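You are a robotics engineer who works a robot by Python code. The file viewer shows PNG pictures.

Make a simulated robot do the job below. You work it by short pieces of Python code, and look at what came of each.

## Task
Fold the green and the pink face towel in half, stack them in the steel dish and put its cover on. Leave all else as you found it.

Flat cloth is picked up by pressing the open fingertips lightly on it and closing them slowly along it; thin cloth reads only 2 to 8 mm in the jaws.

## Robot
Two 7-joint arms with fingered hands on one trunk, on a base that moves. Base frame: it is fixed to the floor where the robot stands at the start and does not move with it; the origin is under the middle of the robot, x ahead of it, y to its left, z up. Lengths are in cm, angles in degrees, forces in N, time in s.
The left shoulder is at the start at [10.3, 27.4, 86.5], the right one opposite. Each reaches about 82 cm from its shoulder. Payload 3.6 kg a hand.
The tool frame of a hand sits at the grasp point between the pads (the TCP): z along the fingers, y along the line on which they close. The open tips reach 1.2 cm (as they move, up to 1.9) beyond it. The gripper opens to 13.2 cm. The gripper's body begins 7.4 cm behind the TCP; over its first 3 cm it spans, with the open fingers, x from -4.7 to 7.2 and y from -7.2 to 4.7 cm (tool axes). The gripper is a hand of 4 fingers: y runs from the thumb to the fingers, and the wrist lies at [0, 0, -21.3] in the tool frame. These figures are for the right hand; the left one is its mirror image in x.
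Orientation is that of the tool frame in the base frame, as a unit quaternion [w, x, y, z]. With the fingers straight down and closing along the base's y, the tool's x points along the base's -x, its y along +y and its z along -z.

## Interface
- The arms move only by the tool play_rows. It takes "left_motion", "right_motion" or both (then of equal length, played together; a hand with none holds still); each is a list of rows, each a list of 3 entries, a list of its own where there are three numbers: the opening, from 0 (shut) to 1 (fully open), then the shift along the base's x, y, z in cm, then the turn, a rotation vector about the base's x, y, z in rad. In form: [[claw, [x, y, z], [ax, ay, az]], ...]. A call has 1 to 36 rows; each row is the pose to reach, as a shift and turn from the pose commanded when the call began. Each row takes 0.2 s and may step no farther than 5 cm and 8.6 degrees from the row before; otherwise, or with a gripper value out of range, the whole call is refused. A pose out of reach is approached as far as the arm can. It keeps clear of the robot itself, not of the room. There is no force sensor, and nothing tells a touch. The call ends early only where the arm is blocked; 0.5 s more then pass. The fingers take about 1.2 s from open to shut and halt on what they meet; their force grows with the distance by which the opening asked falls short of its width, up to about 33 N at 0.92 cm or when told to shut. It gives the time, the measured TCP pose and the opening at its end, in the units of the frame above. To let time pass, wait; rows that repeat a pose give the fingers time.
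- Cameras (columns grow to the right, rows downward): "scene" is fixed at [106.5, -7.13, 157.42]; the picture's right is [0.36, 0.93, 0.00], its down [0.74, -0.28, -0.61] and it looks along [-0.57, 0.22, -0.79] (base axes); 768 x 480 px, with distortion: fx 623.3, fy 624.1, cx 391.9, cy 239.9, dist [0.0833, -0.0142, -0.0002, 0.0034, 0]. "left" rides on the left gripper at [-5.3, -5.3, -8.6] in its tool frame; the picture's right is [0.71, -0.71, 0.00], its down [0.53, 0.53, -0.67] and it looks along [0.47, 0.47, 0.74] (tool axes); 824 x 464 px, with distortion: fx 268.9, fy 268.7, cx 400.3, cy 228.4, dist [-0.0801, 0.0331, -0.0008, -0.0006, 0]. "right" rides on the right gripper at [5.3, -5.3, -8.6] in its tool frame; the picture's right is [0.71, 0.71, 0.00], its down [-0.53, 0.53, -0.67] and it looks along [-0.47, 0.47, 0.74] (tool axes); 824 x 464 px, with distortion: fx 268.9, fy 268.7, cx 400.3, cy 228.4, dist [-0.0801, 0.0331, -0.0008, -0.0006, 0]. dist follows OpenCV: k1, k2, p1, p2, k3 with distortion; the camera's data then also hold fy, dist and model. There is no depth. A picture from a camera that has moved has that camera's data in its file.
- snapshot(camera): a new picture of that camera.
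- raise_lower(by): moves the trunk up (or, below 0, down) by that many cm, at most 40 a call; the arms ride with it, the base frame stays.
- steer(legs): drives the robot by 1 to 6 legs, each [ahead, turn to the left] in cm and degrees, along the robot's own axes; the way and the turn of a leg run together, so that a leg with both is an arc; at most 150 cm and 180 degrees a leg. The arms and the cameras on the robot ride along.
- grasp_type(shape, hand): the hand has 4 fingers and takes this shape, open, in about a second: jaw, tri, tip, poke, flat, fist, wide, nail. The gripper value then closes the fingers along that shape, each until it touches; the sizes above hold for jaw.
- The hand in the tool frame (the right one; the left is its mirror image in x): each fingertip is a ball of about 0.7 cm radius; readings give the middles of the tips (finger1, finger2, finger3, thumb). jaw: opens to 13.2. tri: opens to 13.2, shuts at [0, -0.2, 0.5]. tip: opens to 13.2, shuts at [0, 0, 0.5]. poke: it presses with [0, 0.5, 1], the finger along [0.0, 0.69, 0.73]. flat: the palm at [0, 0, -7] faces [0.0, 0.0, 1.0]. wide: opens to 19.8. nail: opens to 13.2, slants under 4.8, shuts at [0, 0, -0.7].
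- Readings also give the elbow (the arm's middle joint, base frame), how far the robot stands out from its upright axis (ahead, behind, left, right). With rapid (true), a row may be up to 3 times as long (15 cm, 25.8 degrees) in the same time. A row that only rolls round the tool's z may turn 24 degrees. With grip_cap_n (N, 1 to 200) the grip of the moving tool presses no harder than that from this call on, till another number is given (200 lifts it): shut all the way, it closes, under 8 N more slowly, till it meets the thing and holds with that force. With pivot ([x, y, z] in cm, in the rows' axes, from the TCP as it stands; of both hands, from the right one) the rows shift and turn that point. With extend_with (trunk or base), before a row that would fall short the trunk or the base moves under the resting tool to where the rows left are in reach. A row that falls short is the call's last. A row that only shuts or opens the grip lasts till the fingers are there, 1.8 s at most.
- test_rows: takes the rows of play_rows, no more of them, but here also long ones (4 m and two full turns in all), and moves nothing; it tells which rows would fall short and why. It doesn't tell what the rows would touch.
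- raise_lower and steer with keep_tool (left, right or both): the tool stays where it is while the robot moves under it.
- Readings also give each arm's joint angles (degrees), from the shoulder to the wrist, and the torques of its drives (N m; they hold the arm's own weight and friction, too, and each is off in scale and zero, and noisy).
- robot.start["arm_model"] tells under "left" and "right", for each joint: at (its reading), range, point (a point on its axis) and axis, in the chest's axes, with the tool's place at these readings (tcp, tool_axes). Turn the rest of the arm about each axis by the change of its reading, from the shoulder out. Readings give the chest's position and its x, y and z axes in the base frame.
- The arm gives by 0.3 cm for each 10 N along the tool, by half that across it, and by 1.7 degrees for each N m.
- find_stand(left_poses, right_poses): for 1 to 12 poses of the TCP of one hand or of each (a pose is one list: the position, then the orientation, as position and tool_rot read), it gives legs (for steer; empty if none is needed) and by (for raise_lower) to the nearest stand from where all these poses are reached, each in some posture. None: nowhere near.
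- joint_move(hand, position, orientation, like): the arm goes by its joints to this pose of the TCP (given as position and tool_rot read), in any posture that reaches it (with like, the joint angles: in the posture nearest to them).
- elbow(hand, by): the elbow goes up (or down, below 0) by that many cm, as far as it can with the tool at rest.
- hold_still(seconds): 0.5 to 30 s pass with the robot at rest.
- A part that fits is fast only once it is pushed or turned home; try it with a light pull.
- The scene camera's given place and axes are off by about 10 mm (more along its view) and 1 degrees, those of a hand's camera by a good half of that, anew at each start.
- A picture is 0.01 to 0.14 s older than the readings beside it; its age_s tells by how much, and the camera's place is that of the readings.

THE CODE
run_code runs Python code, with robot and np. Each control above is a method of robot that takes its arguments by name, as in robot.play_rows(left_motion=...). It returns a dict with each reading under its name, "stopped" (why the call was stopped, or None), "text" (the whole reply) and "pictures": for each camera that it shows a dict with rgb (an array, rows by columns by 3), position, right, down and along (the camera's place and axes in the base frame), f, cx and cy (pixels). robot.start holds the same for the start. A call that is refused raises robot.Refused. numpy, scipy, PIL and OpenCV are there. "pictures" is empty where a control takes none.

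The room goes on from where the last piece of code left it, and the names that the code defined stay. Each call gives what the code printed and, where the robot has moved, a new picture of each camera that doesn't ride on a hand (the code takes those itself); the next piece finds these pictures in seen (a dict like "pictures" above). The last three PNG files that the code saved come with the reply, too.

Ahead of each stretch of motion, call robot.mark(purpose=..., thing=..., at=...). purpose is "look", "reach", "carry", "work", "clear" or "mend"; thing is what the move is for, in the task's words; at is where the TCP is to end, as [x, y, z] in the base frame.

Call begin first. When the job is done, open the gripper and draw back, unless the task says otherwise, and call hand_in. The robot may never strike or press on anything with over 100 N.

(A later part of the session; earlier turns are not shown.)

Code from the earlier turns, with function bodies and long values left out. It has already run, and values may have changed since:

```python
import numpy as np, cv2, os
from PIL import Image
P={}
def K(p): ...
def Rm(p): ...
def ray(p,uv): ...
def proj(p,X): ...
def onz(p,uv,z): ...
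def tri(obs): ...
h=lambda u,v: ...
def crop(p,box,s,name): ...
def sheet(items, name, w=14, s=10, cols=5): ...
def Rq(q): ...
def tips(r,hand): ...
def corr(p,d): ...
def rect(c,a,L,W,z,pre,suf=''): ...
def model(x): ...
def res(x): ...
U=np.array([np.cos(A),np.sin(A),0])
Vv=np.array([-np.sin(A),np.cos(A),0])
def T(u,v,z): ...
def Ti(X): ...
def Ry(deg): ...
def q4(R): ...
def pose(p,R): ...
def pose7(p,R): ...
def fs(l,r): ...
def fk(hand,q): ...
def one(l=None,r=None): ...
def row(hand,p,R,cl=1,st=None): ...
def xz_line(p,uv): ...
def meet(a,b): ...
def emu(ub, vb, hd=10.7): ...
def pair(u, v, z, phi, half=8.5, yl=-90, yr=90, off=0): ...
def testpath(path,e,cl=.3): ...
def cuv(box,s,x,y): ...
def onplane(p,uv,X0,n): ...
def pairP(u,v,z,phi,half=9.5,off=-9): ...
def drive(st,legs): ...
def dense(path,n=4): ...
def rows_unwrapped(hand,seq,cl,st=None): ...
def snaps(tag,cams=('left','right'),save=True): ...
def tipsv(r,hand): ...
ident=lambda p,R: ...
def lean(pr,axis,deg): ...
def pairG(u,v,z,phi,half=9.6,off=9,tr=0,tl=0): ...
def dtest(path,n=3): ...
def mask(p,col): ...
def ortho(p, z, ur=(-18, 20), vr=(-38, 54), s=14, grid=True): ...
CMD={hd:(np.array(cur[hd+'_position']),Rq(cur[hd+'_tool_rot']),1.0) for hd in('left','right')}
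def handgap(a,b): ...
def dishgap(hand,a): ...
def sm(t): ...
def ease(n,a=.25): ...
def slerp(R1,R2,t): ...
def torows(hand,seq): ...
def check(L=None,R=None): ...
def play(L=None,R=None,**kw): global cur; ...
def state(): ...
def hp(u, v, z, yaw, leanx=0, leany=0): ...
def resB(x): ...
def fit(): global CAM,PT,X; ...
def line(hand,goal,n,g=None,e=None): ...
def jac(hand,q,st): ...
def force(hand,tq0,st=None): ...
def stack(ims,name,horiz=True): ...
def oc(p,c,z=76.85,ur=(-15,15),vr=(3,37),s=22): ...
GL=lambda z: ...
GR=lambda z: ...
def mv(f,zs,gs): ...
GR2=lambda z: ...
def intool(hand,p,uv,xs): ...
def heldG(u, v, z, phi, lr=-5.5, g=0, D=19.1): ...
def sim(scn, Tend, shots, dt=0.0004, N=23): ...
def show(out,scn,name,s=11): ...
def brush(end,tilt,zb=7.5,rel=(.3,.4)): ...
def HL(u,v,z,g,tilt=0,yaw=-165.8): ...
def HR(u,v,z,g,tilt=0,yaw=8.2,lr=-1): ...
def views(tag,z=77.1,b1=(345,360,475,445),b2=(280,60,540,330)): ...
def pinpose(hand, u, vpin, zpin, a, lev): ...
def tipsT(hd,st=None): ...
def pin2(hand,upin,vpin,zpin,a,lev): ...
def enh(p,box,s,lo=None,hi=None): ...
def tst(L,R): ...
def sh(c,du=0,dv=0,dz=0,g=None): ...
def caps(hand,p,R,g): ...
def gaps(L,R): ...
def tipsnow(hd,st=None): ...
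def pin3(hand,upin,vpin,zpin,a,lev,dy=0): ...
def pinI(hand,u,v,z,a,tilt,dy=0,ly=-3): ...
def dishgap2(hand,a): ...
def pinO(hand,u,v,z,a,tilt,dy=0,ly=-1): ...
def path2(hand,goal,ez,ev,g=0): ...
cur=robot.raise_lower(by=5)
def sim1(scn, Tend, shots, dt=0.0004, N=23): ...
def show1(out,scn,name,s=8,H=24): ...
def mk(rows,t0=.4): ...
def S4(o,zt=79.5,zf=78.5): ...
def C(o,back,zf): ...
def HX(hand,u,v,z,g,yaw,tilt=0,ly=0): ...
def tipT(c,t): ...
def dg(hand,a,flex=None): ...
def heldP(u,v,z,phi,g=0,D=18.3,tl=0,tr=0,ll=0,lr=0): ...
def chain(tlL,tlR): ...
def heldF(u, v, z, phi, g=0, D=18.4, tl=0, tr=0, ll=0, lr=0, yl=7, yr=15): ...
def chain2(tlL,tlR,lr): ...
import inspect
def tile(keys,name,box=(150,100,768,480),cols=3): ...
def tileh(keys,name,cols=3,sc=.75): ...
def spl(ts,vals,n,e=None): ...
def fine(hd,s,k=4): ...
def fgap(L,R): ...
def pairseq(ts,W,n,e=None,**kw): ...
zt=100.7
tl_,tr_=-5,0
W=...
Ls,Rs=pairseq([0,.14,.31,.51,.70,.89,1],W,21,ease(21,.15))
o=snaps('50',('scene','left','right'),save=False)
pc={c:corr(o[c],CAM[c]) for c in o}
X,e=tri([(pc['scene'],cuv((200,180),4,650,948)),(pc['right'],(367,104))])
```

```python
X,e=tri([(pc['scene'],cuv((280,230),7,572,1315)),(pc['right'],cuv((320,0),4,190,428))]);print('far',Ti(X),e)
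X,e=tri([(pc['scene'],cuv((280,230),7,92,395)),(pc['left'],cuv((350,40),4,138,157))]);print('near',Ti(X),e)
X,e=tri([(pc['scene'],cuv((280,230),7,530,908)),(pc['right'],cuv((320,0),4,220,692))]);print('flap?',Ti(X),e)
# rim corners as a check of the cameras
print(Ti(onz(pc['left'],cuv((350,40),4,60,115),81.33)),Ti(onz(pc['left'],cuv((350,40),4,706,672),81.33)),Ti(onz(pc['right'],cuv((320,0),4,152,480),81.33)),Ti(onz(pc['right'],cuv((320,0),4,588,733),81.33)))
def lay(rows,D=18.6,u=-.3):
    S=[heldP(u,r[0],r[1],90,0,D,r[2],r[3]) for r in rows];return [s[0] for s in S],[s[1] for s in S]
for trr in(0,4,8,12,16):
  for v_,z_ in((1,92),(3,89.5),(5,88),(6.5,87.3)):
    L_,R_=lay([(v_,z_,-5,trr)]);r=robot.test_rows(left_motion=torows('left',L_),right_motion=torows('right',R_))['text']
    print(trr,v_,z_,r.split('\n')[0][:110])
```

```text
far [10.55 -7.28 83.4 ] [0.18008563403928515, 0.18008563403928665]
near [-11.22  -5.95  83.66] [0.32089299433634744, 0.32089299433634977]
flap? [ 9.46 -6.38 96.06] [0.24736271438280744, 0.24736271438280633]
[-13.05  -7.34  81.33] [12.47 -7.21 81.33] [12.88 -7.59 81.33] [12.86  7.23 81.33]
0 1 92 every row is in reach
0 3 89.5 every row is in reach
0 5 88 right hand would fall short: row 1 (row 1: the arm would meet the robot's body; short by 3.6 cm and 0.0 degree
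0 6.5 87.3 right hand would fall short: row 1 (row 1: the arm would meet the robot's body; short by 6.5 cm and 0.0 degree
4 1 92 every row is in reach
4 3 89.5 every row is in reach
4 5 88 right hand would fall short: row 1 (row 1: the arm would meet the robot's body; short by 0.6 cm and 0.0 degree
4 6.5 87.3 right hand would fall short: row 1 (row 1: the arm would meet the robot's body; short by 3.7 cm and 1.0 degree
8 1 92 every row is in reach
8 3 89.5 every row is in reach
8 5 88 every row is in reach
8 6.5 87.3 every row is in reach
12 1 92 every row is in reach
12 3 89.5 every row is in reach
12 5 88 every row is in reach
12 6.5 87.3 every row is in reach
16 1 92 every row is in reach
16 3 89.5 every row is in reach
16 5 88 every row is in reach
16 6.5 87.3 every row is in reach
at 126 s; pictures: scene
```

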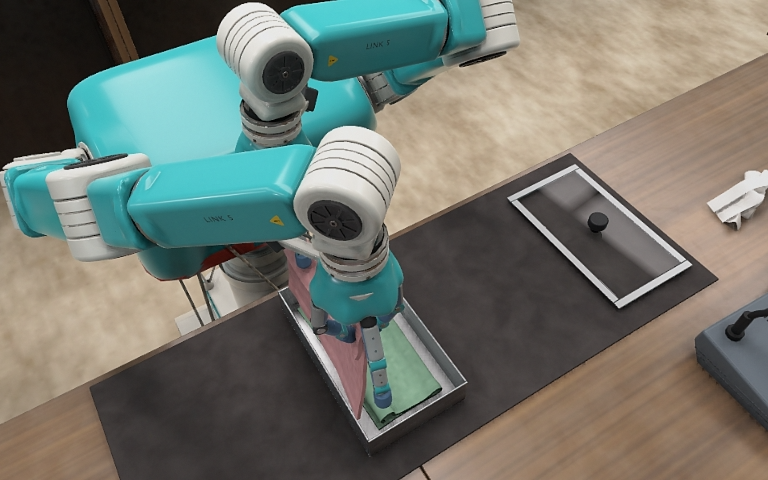

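```python
import time
def mkp(rows,dt=.2): return mk([(r[0],r[1]-76.55,r[2],r[3] if len(r)>3 else 0) for r in rows])
base=dict(Lb=1.0,mu=.8,mw=.35,muc=.8,f=3.9,Mf=1.0,hook=-.25,side=-1,floor=.7)
A_=[(-5.5,100.7,0),(-5.35,99.8,0),(-5.1,98.2,0),(-4.8,96.5,0),(-4.1,95.1,0),(-2.7,94,0),(-.9,92.6,2),(.9,91,4),(2.6,89.3,6),(4.1,87.8,7),(5.3,86.7,8),(5.8,86.2,8)]
B_=[(-5.5,100.7,0),(-5.45,99.8,0),(-5.4,98.2,0),(-5.3,96.5,0),(-4.8,95.1,0),(-3.6,94,0),(-1.9,92.6,2),(-.1,91,4),(1.7,89.3,6),(3.3,87.8,7),(4.5,86.7,8),(5.0,86.2,8)]
scn=[dict(base,Lb=Lb,mu=mu,path=mkp(p),nm=f'{nm} L{Lb} m{mu}') for nm,p in(('A',A_),('B',B_)) for Lb in(1.0,1.6) for mu in(.4,.9)]
t0=time.time();out=sim1(scn,3.4,[1.1,1.4,1.7,2.0,2.3,3.3]);print(time.time()-t0)
show1(out,scn,'sim.png',s=8,H=22)
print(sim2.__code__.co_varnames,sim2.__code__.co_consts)
```

```text
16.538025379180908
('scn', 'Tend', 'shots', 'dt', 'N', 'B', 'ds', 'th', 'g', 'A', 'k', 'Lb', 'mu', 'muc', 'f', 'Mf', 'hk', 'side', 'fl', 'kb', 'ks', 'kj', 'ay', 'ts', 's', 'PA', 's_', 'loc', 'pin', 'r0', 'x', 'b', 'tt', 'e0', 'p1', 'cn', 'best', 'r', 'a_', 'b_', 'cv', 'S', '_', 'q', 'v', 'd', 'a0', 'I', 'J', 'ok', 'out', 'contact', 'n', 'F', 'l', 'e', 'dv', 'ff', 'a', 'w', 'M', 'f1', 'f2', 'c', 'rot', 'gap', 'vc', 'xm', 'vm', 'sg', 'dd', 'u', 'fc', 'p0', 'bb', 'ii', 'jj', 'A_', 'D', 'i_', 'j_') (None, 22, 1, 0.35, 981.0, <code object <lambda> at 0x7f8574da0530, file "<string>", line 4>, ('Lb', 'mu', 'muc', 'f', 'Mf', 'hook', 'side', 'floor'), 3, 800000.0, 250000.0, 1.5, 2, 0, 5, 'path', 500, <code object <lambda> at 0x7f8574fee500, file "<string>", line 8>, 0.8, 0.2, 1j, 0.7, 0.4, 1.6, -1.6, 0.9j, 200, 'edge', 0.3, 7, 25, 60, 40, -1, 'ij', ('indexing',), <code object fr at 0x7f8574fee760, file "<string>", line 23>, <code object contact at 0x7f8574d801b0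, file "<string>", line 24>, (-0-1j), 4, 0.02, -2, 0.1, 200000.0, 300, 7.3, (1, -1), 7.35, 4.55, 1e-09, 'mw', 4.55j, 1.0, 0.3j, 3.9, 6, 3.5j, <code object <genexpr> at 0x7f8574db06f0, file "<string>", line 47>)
at 126 s; pictures: sim.png
```

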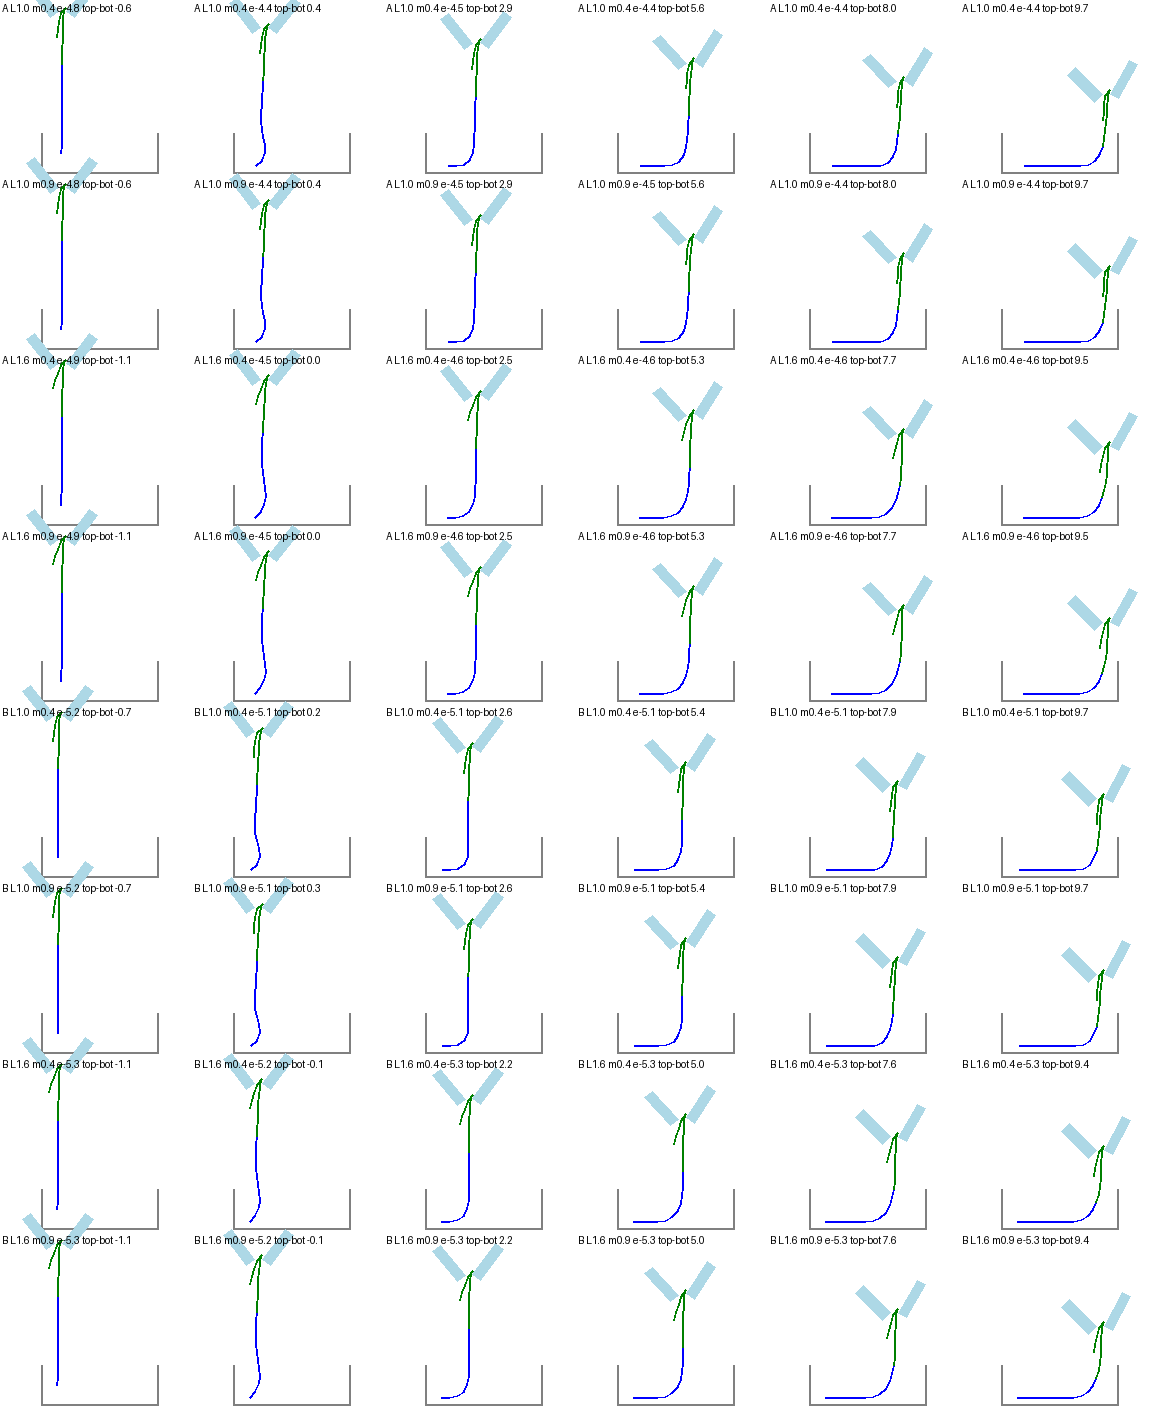

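```python
rows=[(-5.1,100.4,-5,0),(-4.75,99.3,-4,1),(-4.65,97.8,-3,2),(-4.5,96.3,-2,3),(-3.85,95.1,-1,4),(-2.4,94.1,0,5),(-.7,92.8,0,6),(1.1,91.2,0,7),(2.8,89.5,0,8),(4.2,88,0,9),(5.2,86.9,0,9),(5.6,86.5,0,9)]
Ls,Rs=lay(rows)
w=[.5,1,1,1,1,1,.9,.7,.5,.3,.1,0]
Ls=[sh(a,dv=-.1*k) for a,k in zip(Ls,w)];Rs=[sh(a,dv=.35*k) for a,k in zip(Rs,w)]
check(Ls,Rs)
robot.mark(purpose='work',thing='pink face towel',at=list(map(float,Rs[-1][0])))
play(Ls,Rs)
o=snaps('51',('scene','left','right'),save=False)
stack([Image.fromarray(o['left']['rgb']),Image.fromarray(o['right']['rgb'])],'hands.png',False)
crop(o['scene'],(250,200,500,470),4,'z.png')
```

```text
left step 2.42 1.0 dish gap [9.  9.  9.  9.  9.  9.  9.  9.  7.4 5.7 4.3 3.9]
right step 2.36 1.0 dish gap [9.  9.  9.  9.  9.  9.  9.  9.  7.4 5.7 4.5 4. ]
hand gap [2.2 2.4 2.4 2.4 2.4 2.4 2.4 2.3 2.2 2.2 2.1 2.1]
every row is in reach
t 129.7 stopped None
left [-9.87  5.33 86.66] err [-0.22 -0.32  0.16] [-0.    0.11 -0.09] gap 1.26 
  tips [[-7.5, -0.08, 0.41], [0.06, 0.42, 0.07], [7.46, -0.05, 0.44], [0.0, -1.02, 0.26]] 
  tq [11.63, 2.1, 4.92, -2.36, 0.06, -0.01, 0.07] q [129.8, 50.8, -79.2, 116.4, 122.7, -85.0, -3.0]
right [ 9.09  5.61 86.67] err [0.09 0.03 0.17] [-0.19  0.15  0.13] gap 1.46 
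  tips [[7.58, 0.08, 0.45], [-0.01, 0.57, 0.11], [-7.52, 0.0, 0.29], [-0.04, -0.94, 0.28]] 
  tq [14.35, 7.03, 3.41, -1.74, 0.09, 0.08, -0.04] q [127.4, 15.8, -86.2, 46.4, 121.8, -88.1, -19.6]
at 130 s; pictures: scene, hands.png, z.png
```

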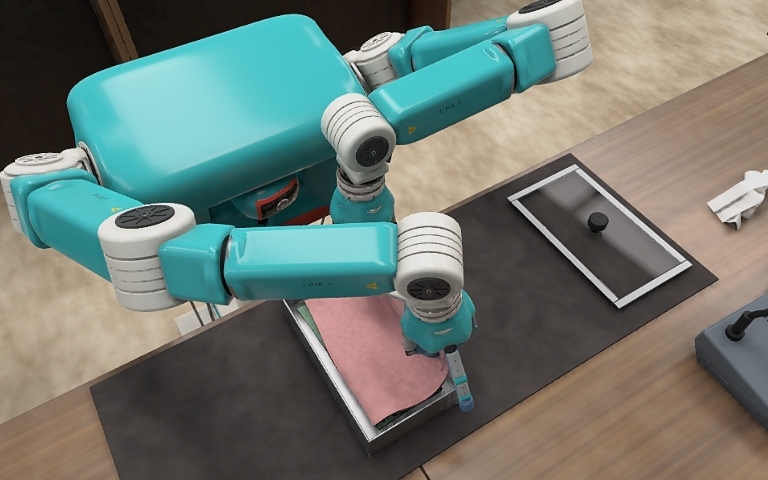

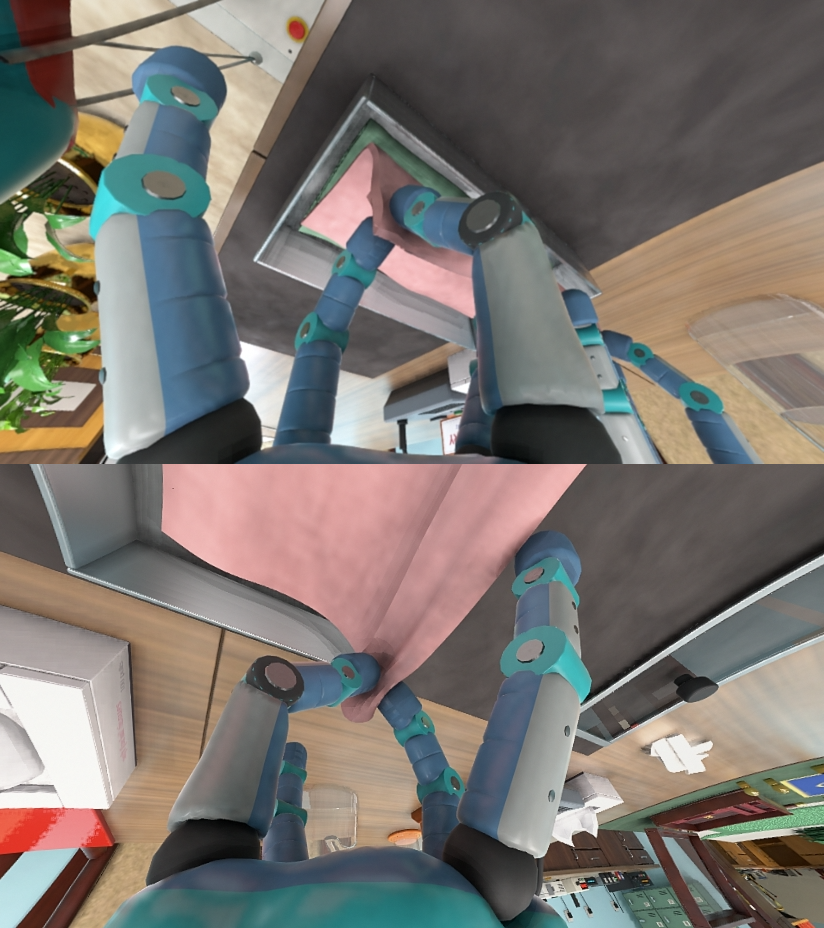

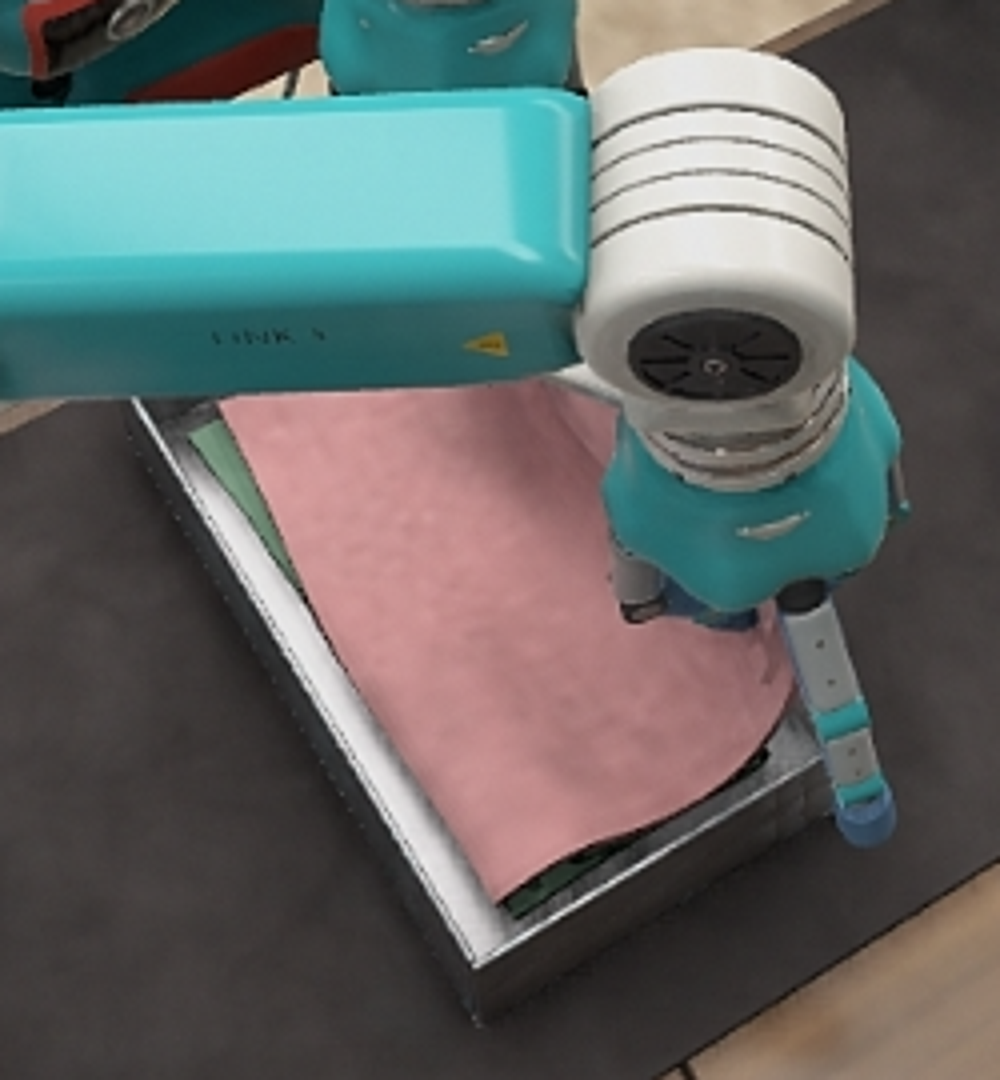

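```python
pc={c:corr(o[c],CAM[c]) for c in o}
stack([oc(o[c],c,77.6,(-15,15),(-10,10),28) for c in('scene','left','right')],'top.png')
X,e=tri([(pc['scene'],cuv((250,200),4,497,903)),(pc['right'],(163,533-464))]);print('far corner',Ti(X),e)
print('near corner',Ti(onz(pc['left'],(301,223),77.6)))
for q in((220,402),(260,490),(310,610),(370,715),(440,815)): print([Ti(onz(pc['scene'],cuv((250,200),4,*q),z)).round(2) for z in(77.6,78.3)])
for v_,z_ in((3,84),(1.5,82.5),(0,81.5),(-1.5,81),(-1.5,80),(0,79.5),(1,79.2)):
  ok=[]
  for trr in(8,4,0,-4,-8,-12,-16,-20,-24):
    L_,R_=lay([(v_,z_,trr,trr)]);r=robot.test_rows(left_motion=torows('left',L_),right_motion=torows('right',R_))['text']
    if r.startswith('every'): ok.append(trr)
  print(v_,z_,ok)
```

```text
far corner [10.57 -5.5  78.85] [0.04791280018745662, 0.04791280018746721]
near corner [-11.3   -4.97  77.6 ]
[array([-11.87,  -4.13,  77.6 ]), array([-11.43,  -4.27,  78.3 ])]
[array([-7.69, -4.62, 77.6 ]), array([-7.28, -4.76, 78.3 ])]
[array([-2.42, -5.38, 77.6 ]), array([-2.06, -5.51, 78.3 ])]
[array([ 2.2 , -5.53, 77.6 ]), array([ 2.52, -5.66, 78.3 ])]
[array([ 6.58, -5.3 , 77.6 ]), array([ 6.86, -5.43, 78.3 ])]
3 84 [8, 4, 0]
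1.5 82.5 [8, 4, 0, -4, -8]
0 81.5 [8, 4, 0, -4, -8, -12]
-1.5 81 [8, 4, 0, -4, -8, -12, -16]
-1.5 80 [8, 4, 0, -4, -8, -12, -16, -20]
0 79.5 [8, 4, 0, -4, -8, -12, -16]
1 79.2 [8, 4, 0, -4, -8, -12]
at 130 s; pictures: scene, top.png
```

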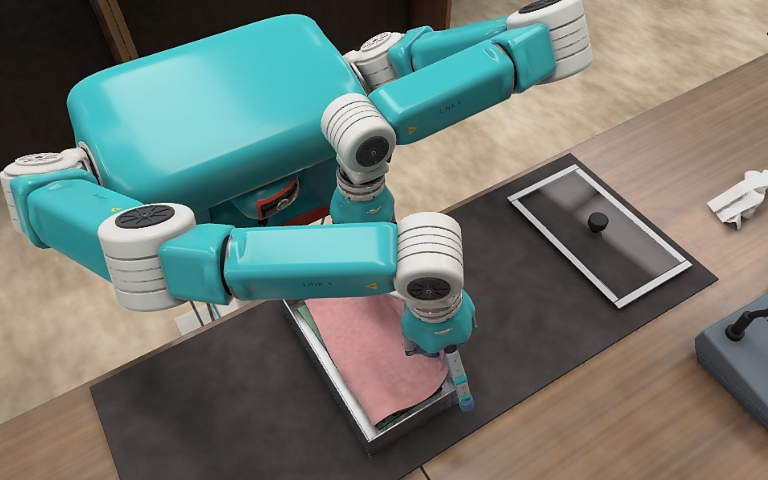

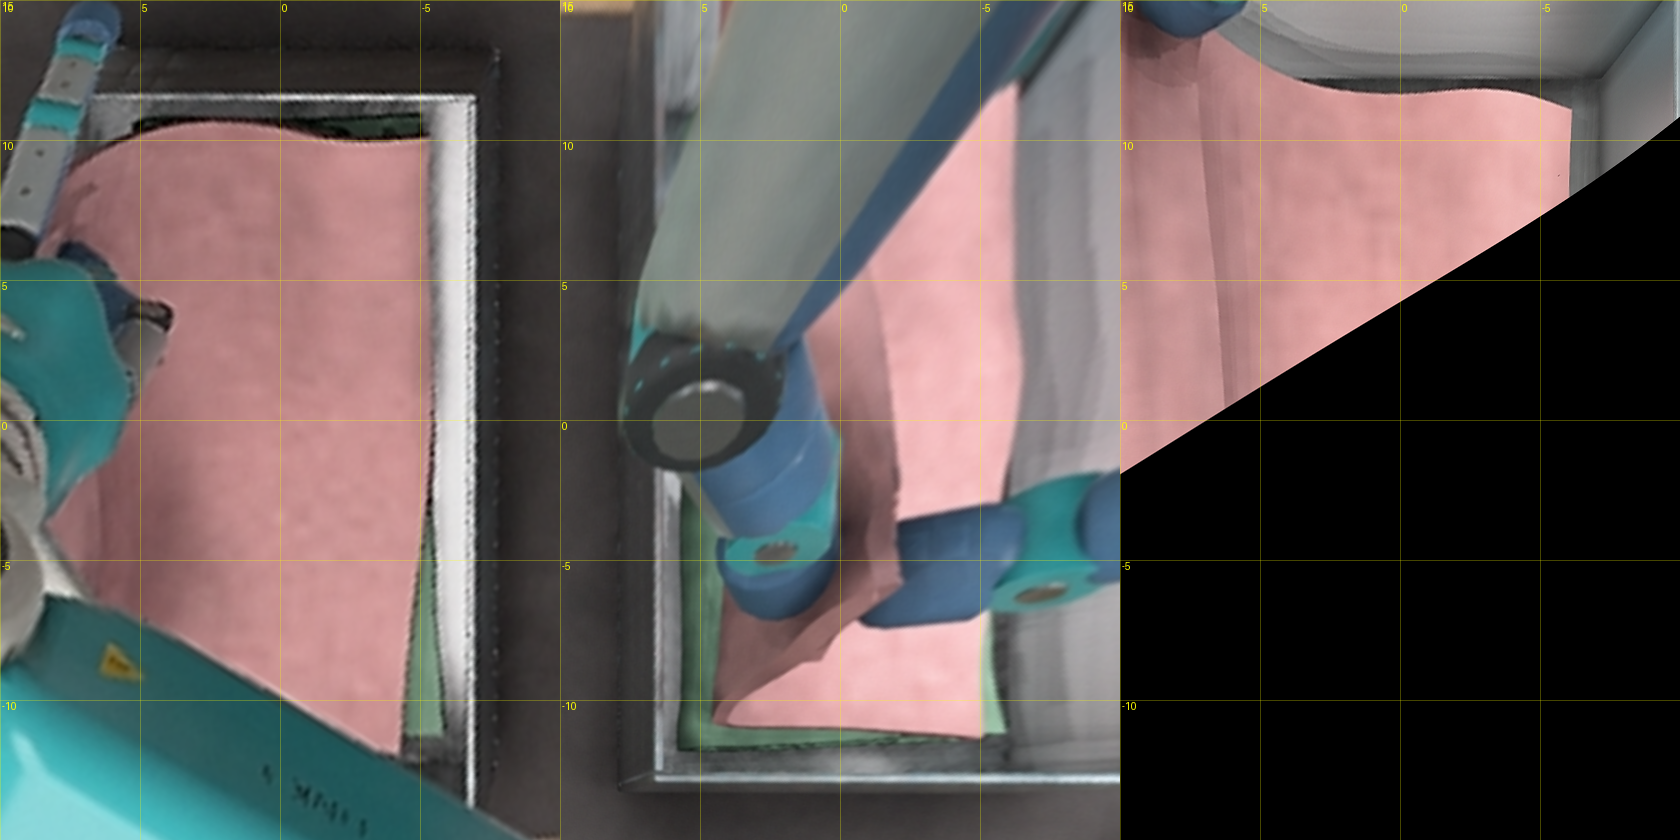

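```python
def onu(p,uv,u):
    org,d=ray(p,uv);return Ti(org+d*(u-Ti(org)[0])/(d@U))
def onv(p,uv,v):
    org,d=ray(p,uv);return Ti(org+d*(v-Ti(org)[1])/(d@Vv))
p50={c:corr(P[c+'50'],CAM[c]) for c in o}
for uu in(10.4,10.8,11.2): print('R flap corner',onu(p50['scene'],cuv((280,230),7,532,910),uu).round(2),onu(pc['scene'],cuv((250,200),4,763,682),uu).round(2))
for uu in(-11,-11.3,-11.6): print('L spike',onu(p50['left'],cuv((350,40),4,60,615),uu).round(2),'L top',onu(p50['left'],cuv((350,40),4,92,775),uu).round(2))
for vv in(-6,-6.5,-7): print('R flap edge',[onv(p50['right'],cuv((320,0),4,*q),vv).round(2) for q in((220,692),(330,440),(420,230),(530,10))])
for vv in(-6,-6.5,-7): print('scene flap edge',[onv(p50['scene'],cuv((280,230),7,*q),vv).round(2) for q in((35,160),(110,300),(205,430))])
stack([enh(o['left'],(290,110,500,320),4,20,230),enh(o['right'],(290,60,500,270),4,20,240)],'z.png')
crop(P['scene50'],(335,310,375,380),20,'z2.png')
```

```text
R flap corner [10.4  -7.02 97.88] [10.4   4.76 83.06]
R flap corner [10.8  -7.21 98.72] [10.8   4.41 84.11]
R flap corner [11.2  -7.39 99.56] [11.2   4.06 85.16]
L spike [-11.    -5.64  99.55] L top [-11.    -4.4  102.69]
L spike [-11.3   -4.97 100.44] L top [-11.3   -3.85 103.26]
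L spike [-11.6   -4.29 101.33] L top [-11.6   -3.3  103.83]
R flap edge [array([ 9.83, -6.  , 95.45]), array([ 6.67, -6.  , 92.29]), array([ 3.8 , -6.  , 89.13]), array([ 0.4 , -6.  , 87.22])]
R flap edge [array([ 8.5 , -6.5 , 97.87]), array([ 5.89, -6.5 , 95.25]), array([ 3.5 , -6.5 , 92.62]), array([ 0.68, -6.5 , 91.04])]
R flap edge [array([  7.18,  -7.  , 100.29]), array([ 5.1 , -7.  , 98.21]), array([ 3.21, -7.  , 96.12]), array([ 0.96, -7.  , 94.86])]
scene flap edge [array([-10.24,  -6.  ,  92.55]), array([-7.47, -6.  , 91.41]), array([-3.51, -6.  , 92.17])]
scene flap edge [array([-8.5 , -6.5 , 94.84]), array([-5.83, -6.5 , 93.74]), array([-2.01, -6.5 , 94.48])]
scene flap edge [array([-6.76, -7.  , 97.13]), array([-4.19, -7.  , 96.08]), array([-0.51, -7.  , 96.79])]
at 130 s; pictures: z.png, z2.png
```

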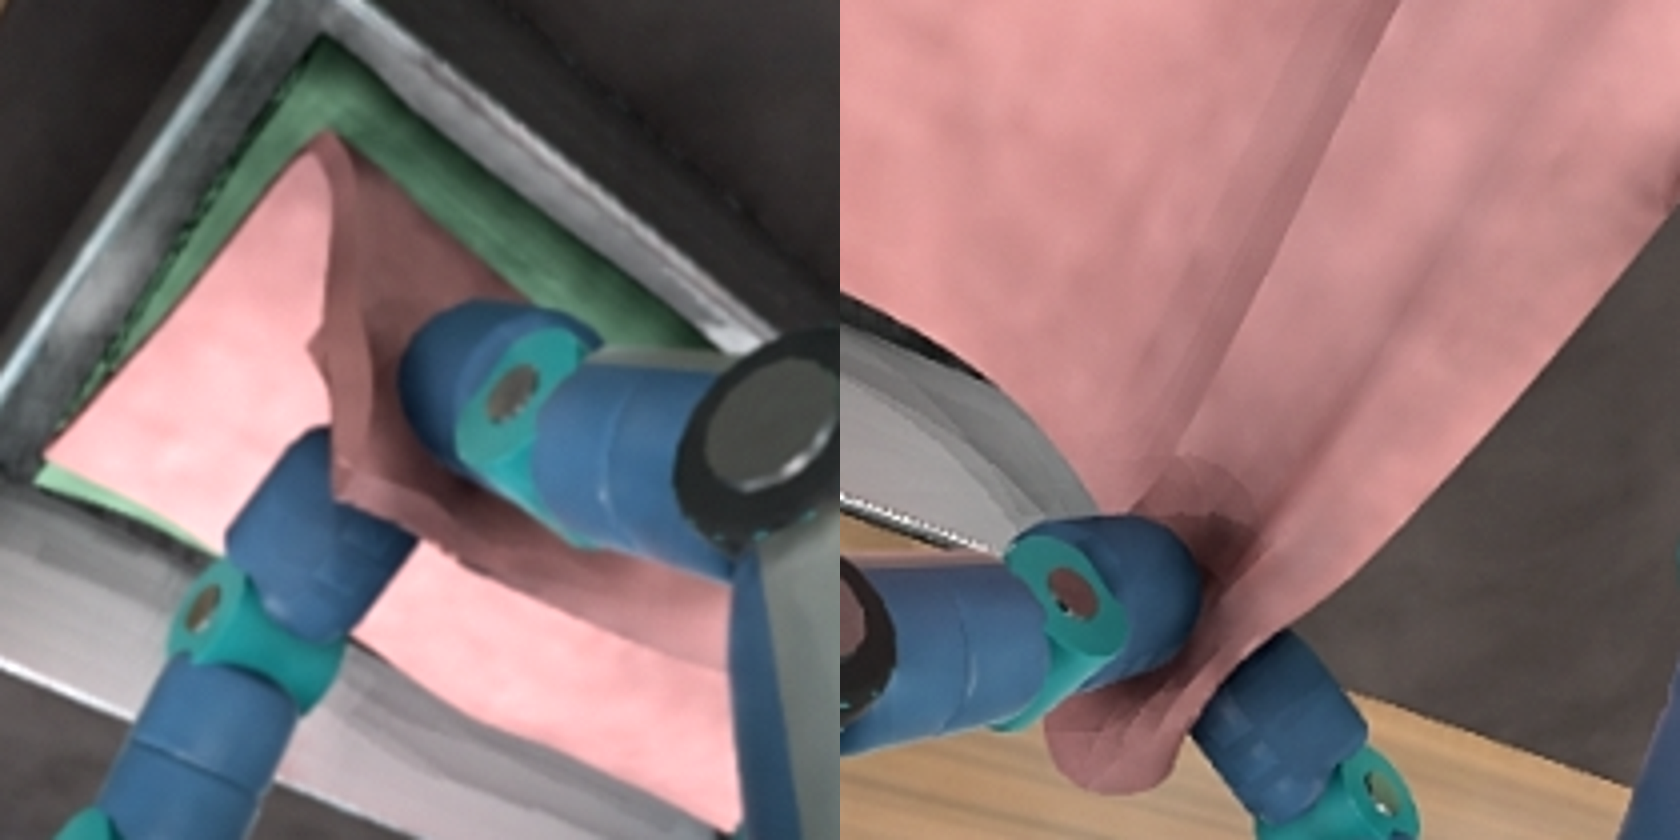

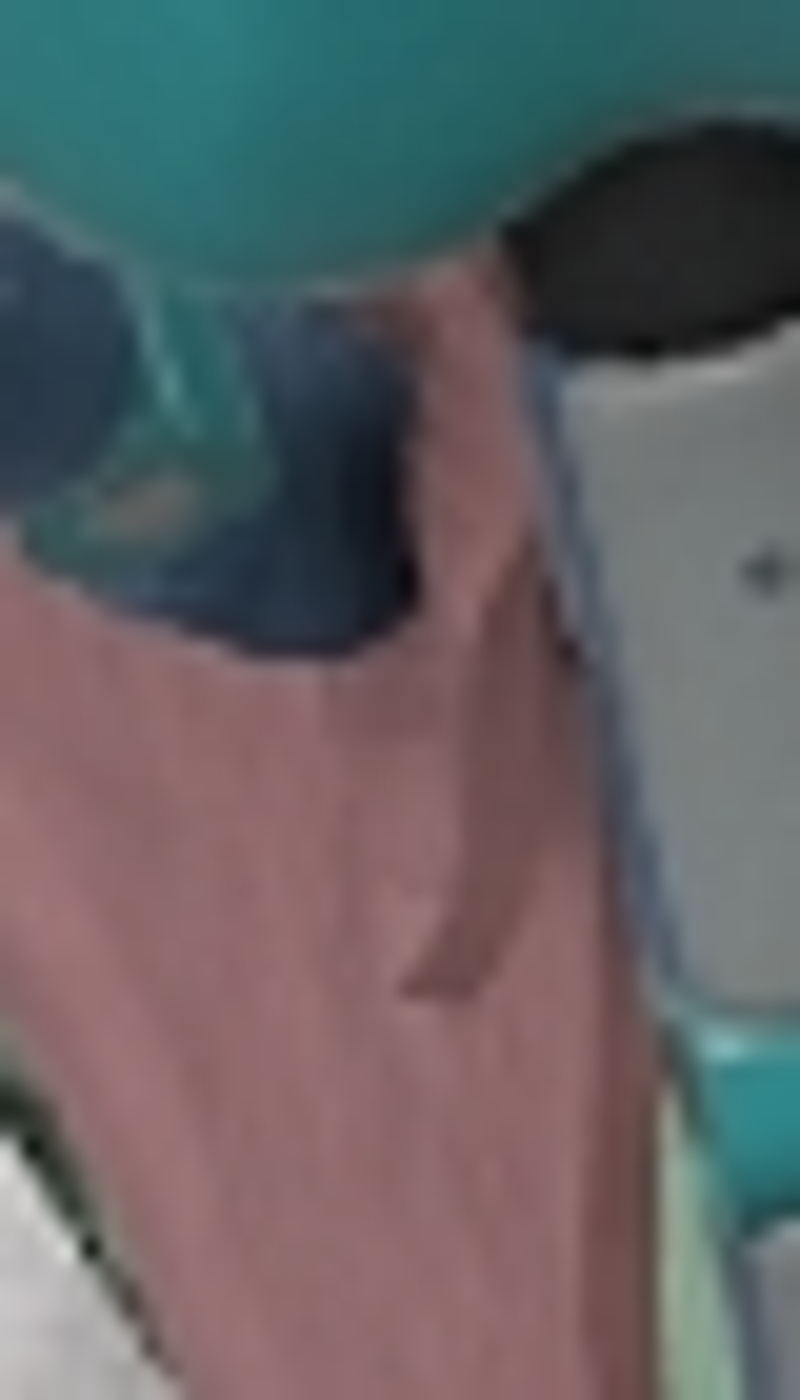

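```python
src=inspect.getsource(sim1)
src=src.replace('def sim1','def sim3')
src=src.replace("    pin=(abs(s_)>.4)&(abs(s_)<1.6)\n","""    loc=np.zeros((B,N),complex);pin=np.zeros((B,N),bool);pin[:,N-6:N-2]=True
    loc[:,N-6:]=np.array([.2-.25j,.45+.72j,-.5+.85j,-.25-.12j,-.45-1.1j,-.9-2.0j]);loc[:,N-2:]=loc[:,N-3:N-2]+np.exp(-1j*np.radians(90+A('flare')))*ds*np.array([1,2]);pin2=np.zeros((B,N));pin2[:,N-2]=1
    bump=A('bump');FL=lambda y:fl*(abs(y)<7.3)+bump*np.exp(-(np.maximum(y+3,0)/2.6)**2)*(abs(y)<7.3)
""")
a=src.index("    r0=np.exp");b=src.index("    v=np.zeros_like(x)")
src=src[:a]+"""    r0=np.exp(1j*np.radians(PA[0,:,2,None]));c0=PA[0,:,0,None]+1j*PA[0,:,1,None];x=c0+loc*r0
    for b in range(B):
        p1=x[b,N-6];e0=scn[b]['edge'];best=None
        for r in np.linspace(.3,8,80):
            yy=np.linspace(e0,p1.real-r,40);cv=np.r_[yy,p1.real-r+r*np.sin(np.linspace(0,np.pi/2,20))[1:]]
            zz=np.array([FL(np.full((B,1),q))[b,0] for q in cv])+.2;zz[40:]+=r*(1-np.cos(np.linspace(0,np.pi/2,20))[1:]);cv=np.r_[cv+1j*zz,p1];S=np.r_[0,np.cumsum(abs(np.diff(cv)))]
            if best is None or abs(S[-1]-(N-6)*ds)<best[0]: best=(abs(S[-1]-(N-6)*ds),cv,S)
        _,cv,S=best;q=np.linspace(0,S[-1],N-5);x[b,:N-5]=np.interp(q,S,cv.real)+1j*np.interp(q,S,cv.imag)
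"""+src[b:]
src=src.replace("a0=np.angle(d[:,1:]/d[:,:-1]);a0[:,:3]*=1.7","a0=np.angle(d[:,1:]/d[:,:-1])")
src=src.replace("F+=(pin&(gap<.1))*(2e5*(c+loc*rot-x)-300*(v-vc))","F+=(pin+.015*pin2)*(gap<.1)*(2e5*(c+loc*rot-x)-300*(v-vc))")
src=src.replace("F+=contact(th/2+fl*(abs(x.real)<7.3)-x.imag,np.full(x.shape,1j),v,mu)","sl=(FL(np.clip(x.real,-7,7)+.05)-FL(np.clip(x.real,-7,7)-.05))/.1;F+=contact(th/2+FL(x.real)-x.imag,(1j-sl)/np.hypot(1,sl),v,mu)")
src=src.replace("F+=contact(.8-abs(dd),dd/(abs(dd)+1e-9),v-vc,1.)","vt=vc+sg*rot*(gap-PA[max(n-1,0),:,3,None])/2/dt+(p0-c)*1j*np.radians(PA[n,:,2,None]-PA[max(n-1,0),:,2,None])/dt;F+=contact(.85-abs(dd),dd/(abs(dd)+1e-9),v-vt,1.3)*~(pin&(gap<.1))")
src=src.replace("ds=22/(N-1)","ds=22.3/(N-1)")
exec(src)
def fold(e,zc,over,tilts,spread=-1.7,back=5.5):
    # zc: TCP height at which the shut tips touch
    t=tilts
    return [(5.6,86.5,t[0],0),(5.2,86.1,t[0]-2,0),(4.2,85.2,t[0]-5,0),(2.9,84.2,t[1]+8,0),(1.6,83.1,t[1]+4,0),((1.6+e+over)/2-.2,zc+3.1,t[1]+1,0),(e+over,zc+2.1,t[1],0),(e+over,zc+1.3,t[1],0),
      (e+(over+back)/2,zc+.55,(t[1]*2+t[2])/3,0),(e+back,zc+.1,(t[1]+2*t[2])/3,0),(e+back,zc,t[2],0),(e+back+spread*.33,zc,t[2],1.15),(e+back+spread*.67,zc,t[2],2.3),(e+back+spread,zc+.05,t[2],3.4),(e+back+spread*1.1,zc+.8,t[2],4.2),(e+back+spread*1.1,zc+3,t[2],4.6),(e+back+spread*1.1,zc+6,t[2],4.6)]
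base=dict(Lb=1.0,mu=.8,mw=.35,muc=.8,f=3.9,Mf=1.0,hook=0,side=-1,floor=.68,flare=25,bump=0,edge=-4.6)
scn=[]
for Lb in(1.0,1.5):
  for over in(4.0,5.2):
    scn.append(dict(base,Lb=Lb,path=mkp(fold(-4.6,78.95,over,(0,-20,0))),nm=f'L {Lb} o{over}'))
    scn.append(dict(base,Lb=Lb,bump=1.2,edge=-5.5,path=mkp(fold(-5.5,79.35,over,(9,-15,-13))),nm=f'R {Lb} o{over}'))
out=sim3(scn,4.4,[.3,1.7,2.0,2.3,2.55,2.9,3.2,4.3]);show1(out,scn,'sim.png',s=10,H=12)
```

```text
at 130 s; pictures: sim.png
```

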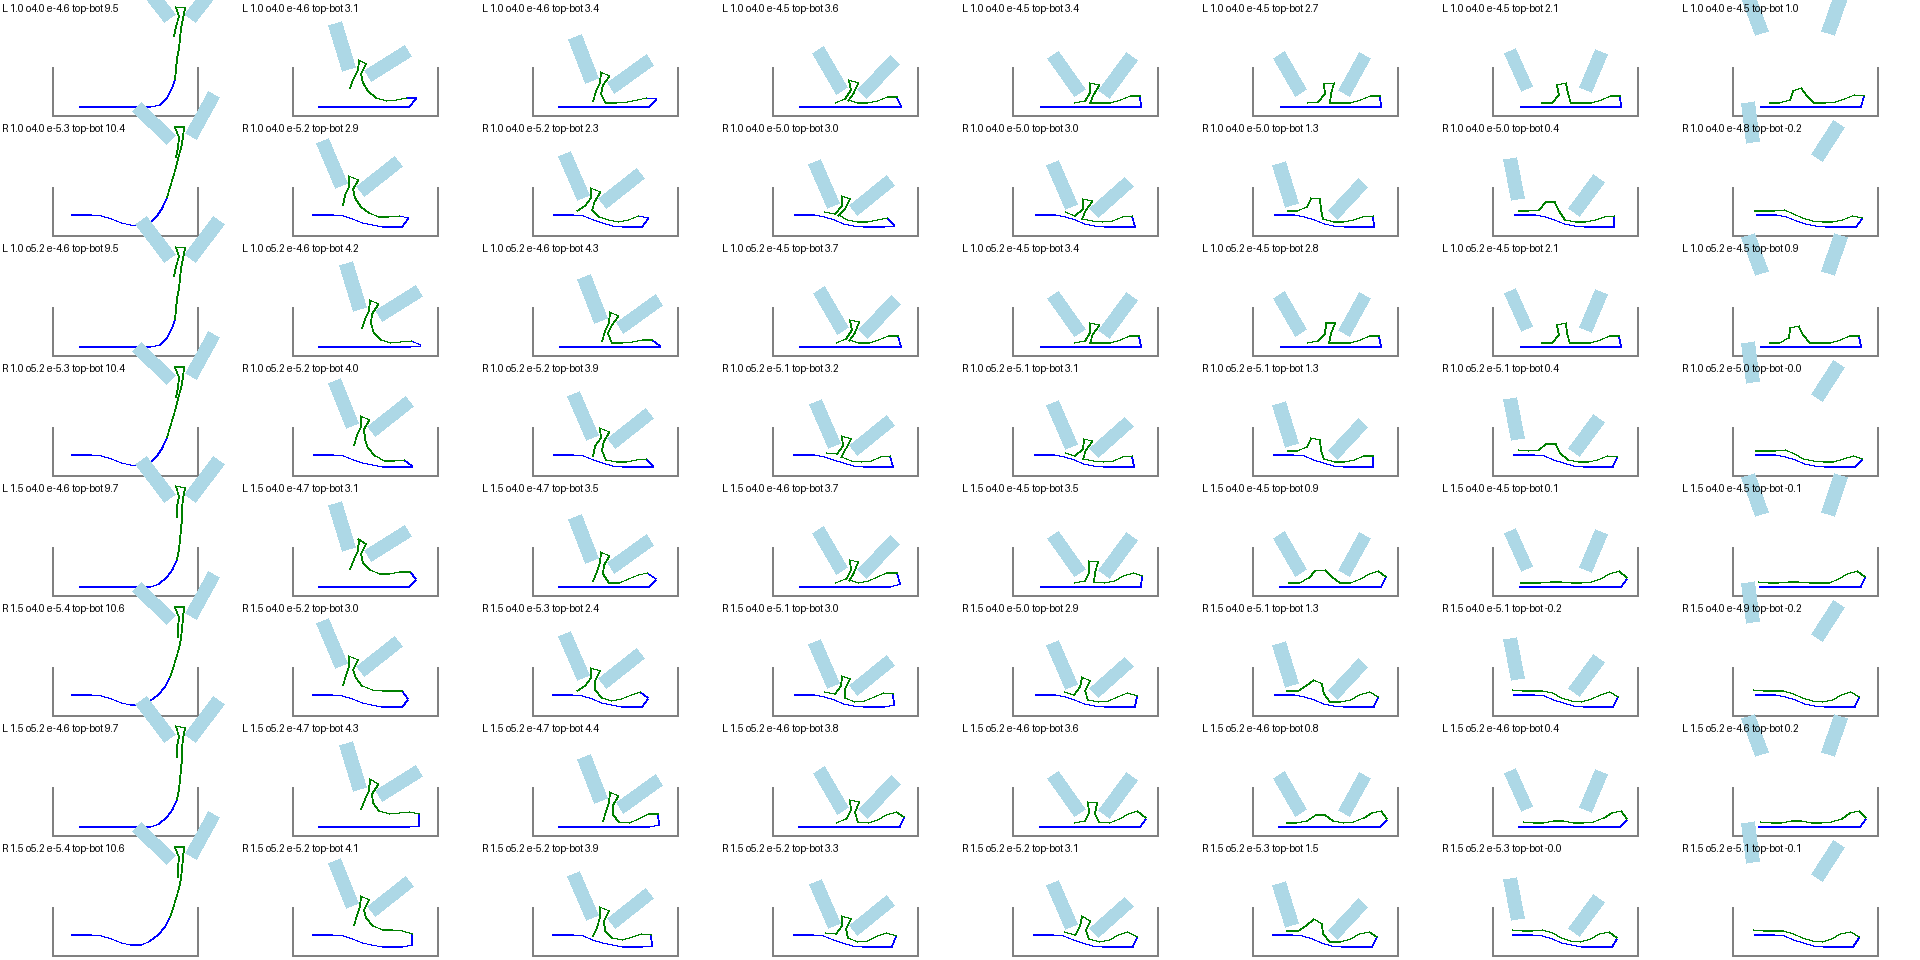

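```python
def pk(hd,v,z,t,lean,g=0,u=None):
    if hd=='left': return HX('left',-9.45 if u is None else u,v,z,g,-277+91.2,t,lean)
    return HX('right',8.95 if u is None else u,v,z,g,-105+91.2,t,lean)
# check that pk agrees with the commanded poses
print(np.degrees((pk('left',5.6,86.5,0,0)[1]*CMD['left'][1].inv()).magnitude()),np.degrees((pk('right',5.6,86.5,9,0)[1]*CMD['right'][1].inv()).magnitude()))
Lr=[(5.3,86.1,-2,0),(4.3,85.2,-6,1),(3.1,84.1,-10,2),(1.9,82.9,-14,3),(.85,81.8,-17,4),(.2,80.8,-19,4),(.1,80.0,-18,4),(.5,79.35,-13,4),(.9,78.95,-7,4),(1.0,78.8,-4,4)]
Rr=[(5.2,86.1,8,0),(4.1,85.3,5,1),(2.7,84.3,1,2),(1.3,83.2,-4,3),(0,82.2,-9,4),(-.8,81.3,-13,5),(-.95,80.5,-15,5),(-.55,79.8,-14,5),(-.1,79.35,-12,5),(0,79.2,-11,5)]
Ls=[pk('left',*r) for r in Lr];Rs=[pk('right',*r) for r in Rr]
check(Ls,Rs)
for hd,c in(('left',Ls[-1]),('right',Rs[-1])): print(hd,[tipT(c,t) for t in cur[hd+'_fingertips']])
```

```text
0.0 3.591063898481578e-15
left step 1.7 6.0 dish gap [3.5 3.  3.  2.6 2.1 1.7 1.5 1.2 1.1 1.2]
right step 1.78 4.9 dish gap [3.7 3.1 3.  3.  2.6 2.2 1.9 1.6 1.4 1.3]
hand gap [1.9 1.8 1.6 1.5 1.3 1.2 1.2 1.2 1.3 1.3]
every row is in reach
left [array([-16.86,   1.77,  77.81]), array([-9.43,  0.57, 78.76]), array([-2.01,  0.3 , 78.93]), array([-9.33,  1.99, 78.47])]
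right [array([ 1.6 ,  1.89, 79.05]), array([ 9.09,  0.52, 78.99]), array([16.2 , -1.93, 78.61]), array([ 8.74, -0.95, 79.1 ])]
at 130 s; pictures: scene
```

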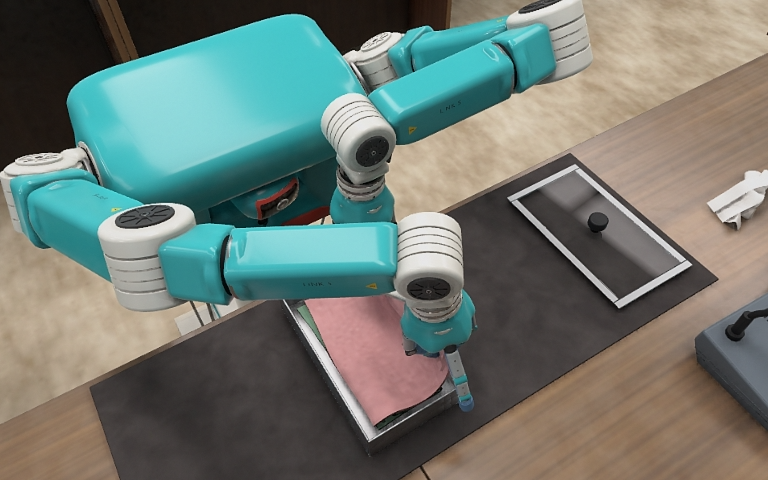

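```python
TQ={hd:np.array(cur[hd+'_joint torques']) for hd in('left','right')}
robot.mark(purpose='work',thing='pink face towel',at=list(map(float,Rs[-1][0])))
play(Ls,Rs)
for hd in TQ: print(hd,force(hd,TQ[hd])[:2],[Ti(x).round(2) for x in tipsnow(hd)])
o=snaps('52',('scene','left','right'),save=False)
stack([Image.fromarray(o['left']['rgb']),Image.fromarray(o['right']['rgb'])],'hands.png',False)
crop(o['scene'],(250,200,500,470),4,'z.png')
stack([enh(o['left'],(270,60,540,330),3,20,230),enh(o['right'],(230,20,500,290),3,20,240)],'z2.png')
```

```text
t 132.8 stopped None
left [-9.48  0.71 79.07] err [ 0.02 -0.29  0.27] [ 0.    0.1  -0.11] gap 1.28 
  tips [[-7.5, -0.08, 0.41], [0.06, 0.42, 0.07], [7.46, -0.05, 0.44], [0.0, -1.02, 0.26]] 
  tq [11.15, 3.39, 3.91, -1.19, 0.04, -0.22, 0.09] q [125.8, 42.9, -84.9, 120.3, 108.6, -72.1, 6.4]
right [ 8.88  0.15 79.41] err [-0.09  0.14  0.21] [-0.07  0.2  -0.25] gap 1.23 
  tips [[7.58, 0.08, 0.45], [-0.01, 0.57, 0.11], [-7.52, 0.0, 0.29], [-0.01, -0.9, 0.39]] 
  tq [14.16, 5.64, 3.64, 0.05, 0.11, -0.07, -0.06] q [114.2, 9.2, -69.3, 42.5, 92.8, -108.7, -18.9]
left (array([ 1.24, -4.54, -0.23]), 1.772148455595848) [array([-9.46,  0.29, 79.03]), array([-9.36,  1.71, 78.74])]
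right (array([ 3.66, -0.25,  0.48]), 1.1375290597040173) [array([ 9.02,  0.67, 79.2 ]), array([ 8.64, -0.77, 79.19])]
at 133 s; pictures: scene, hands.png, z.png, z2.png
```

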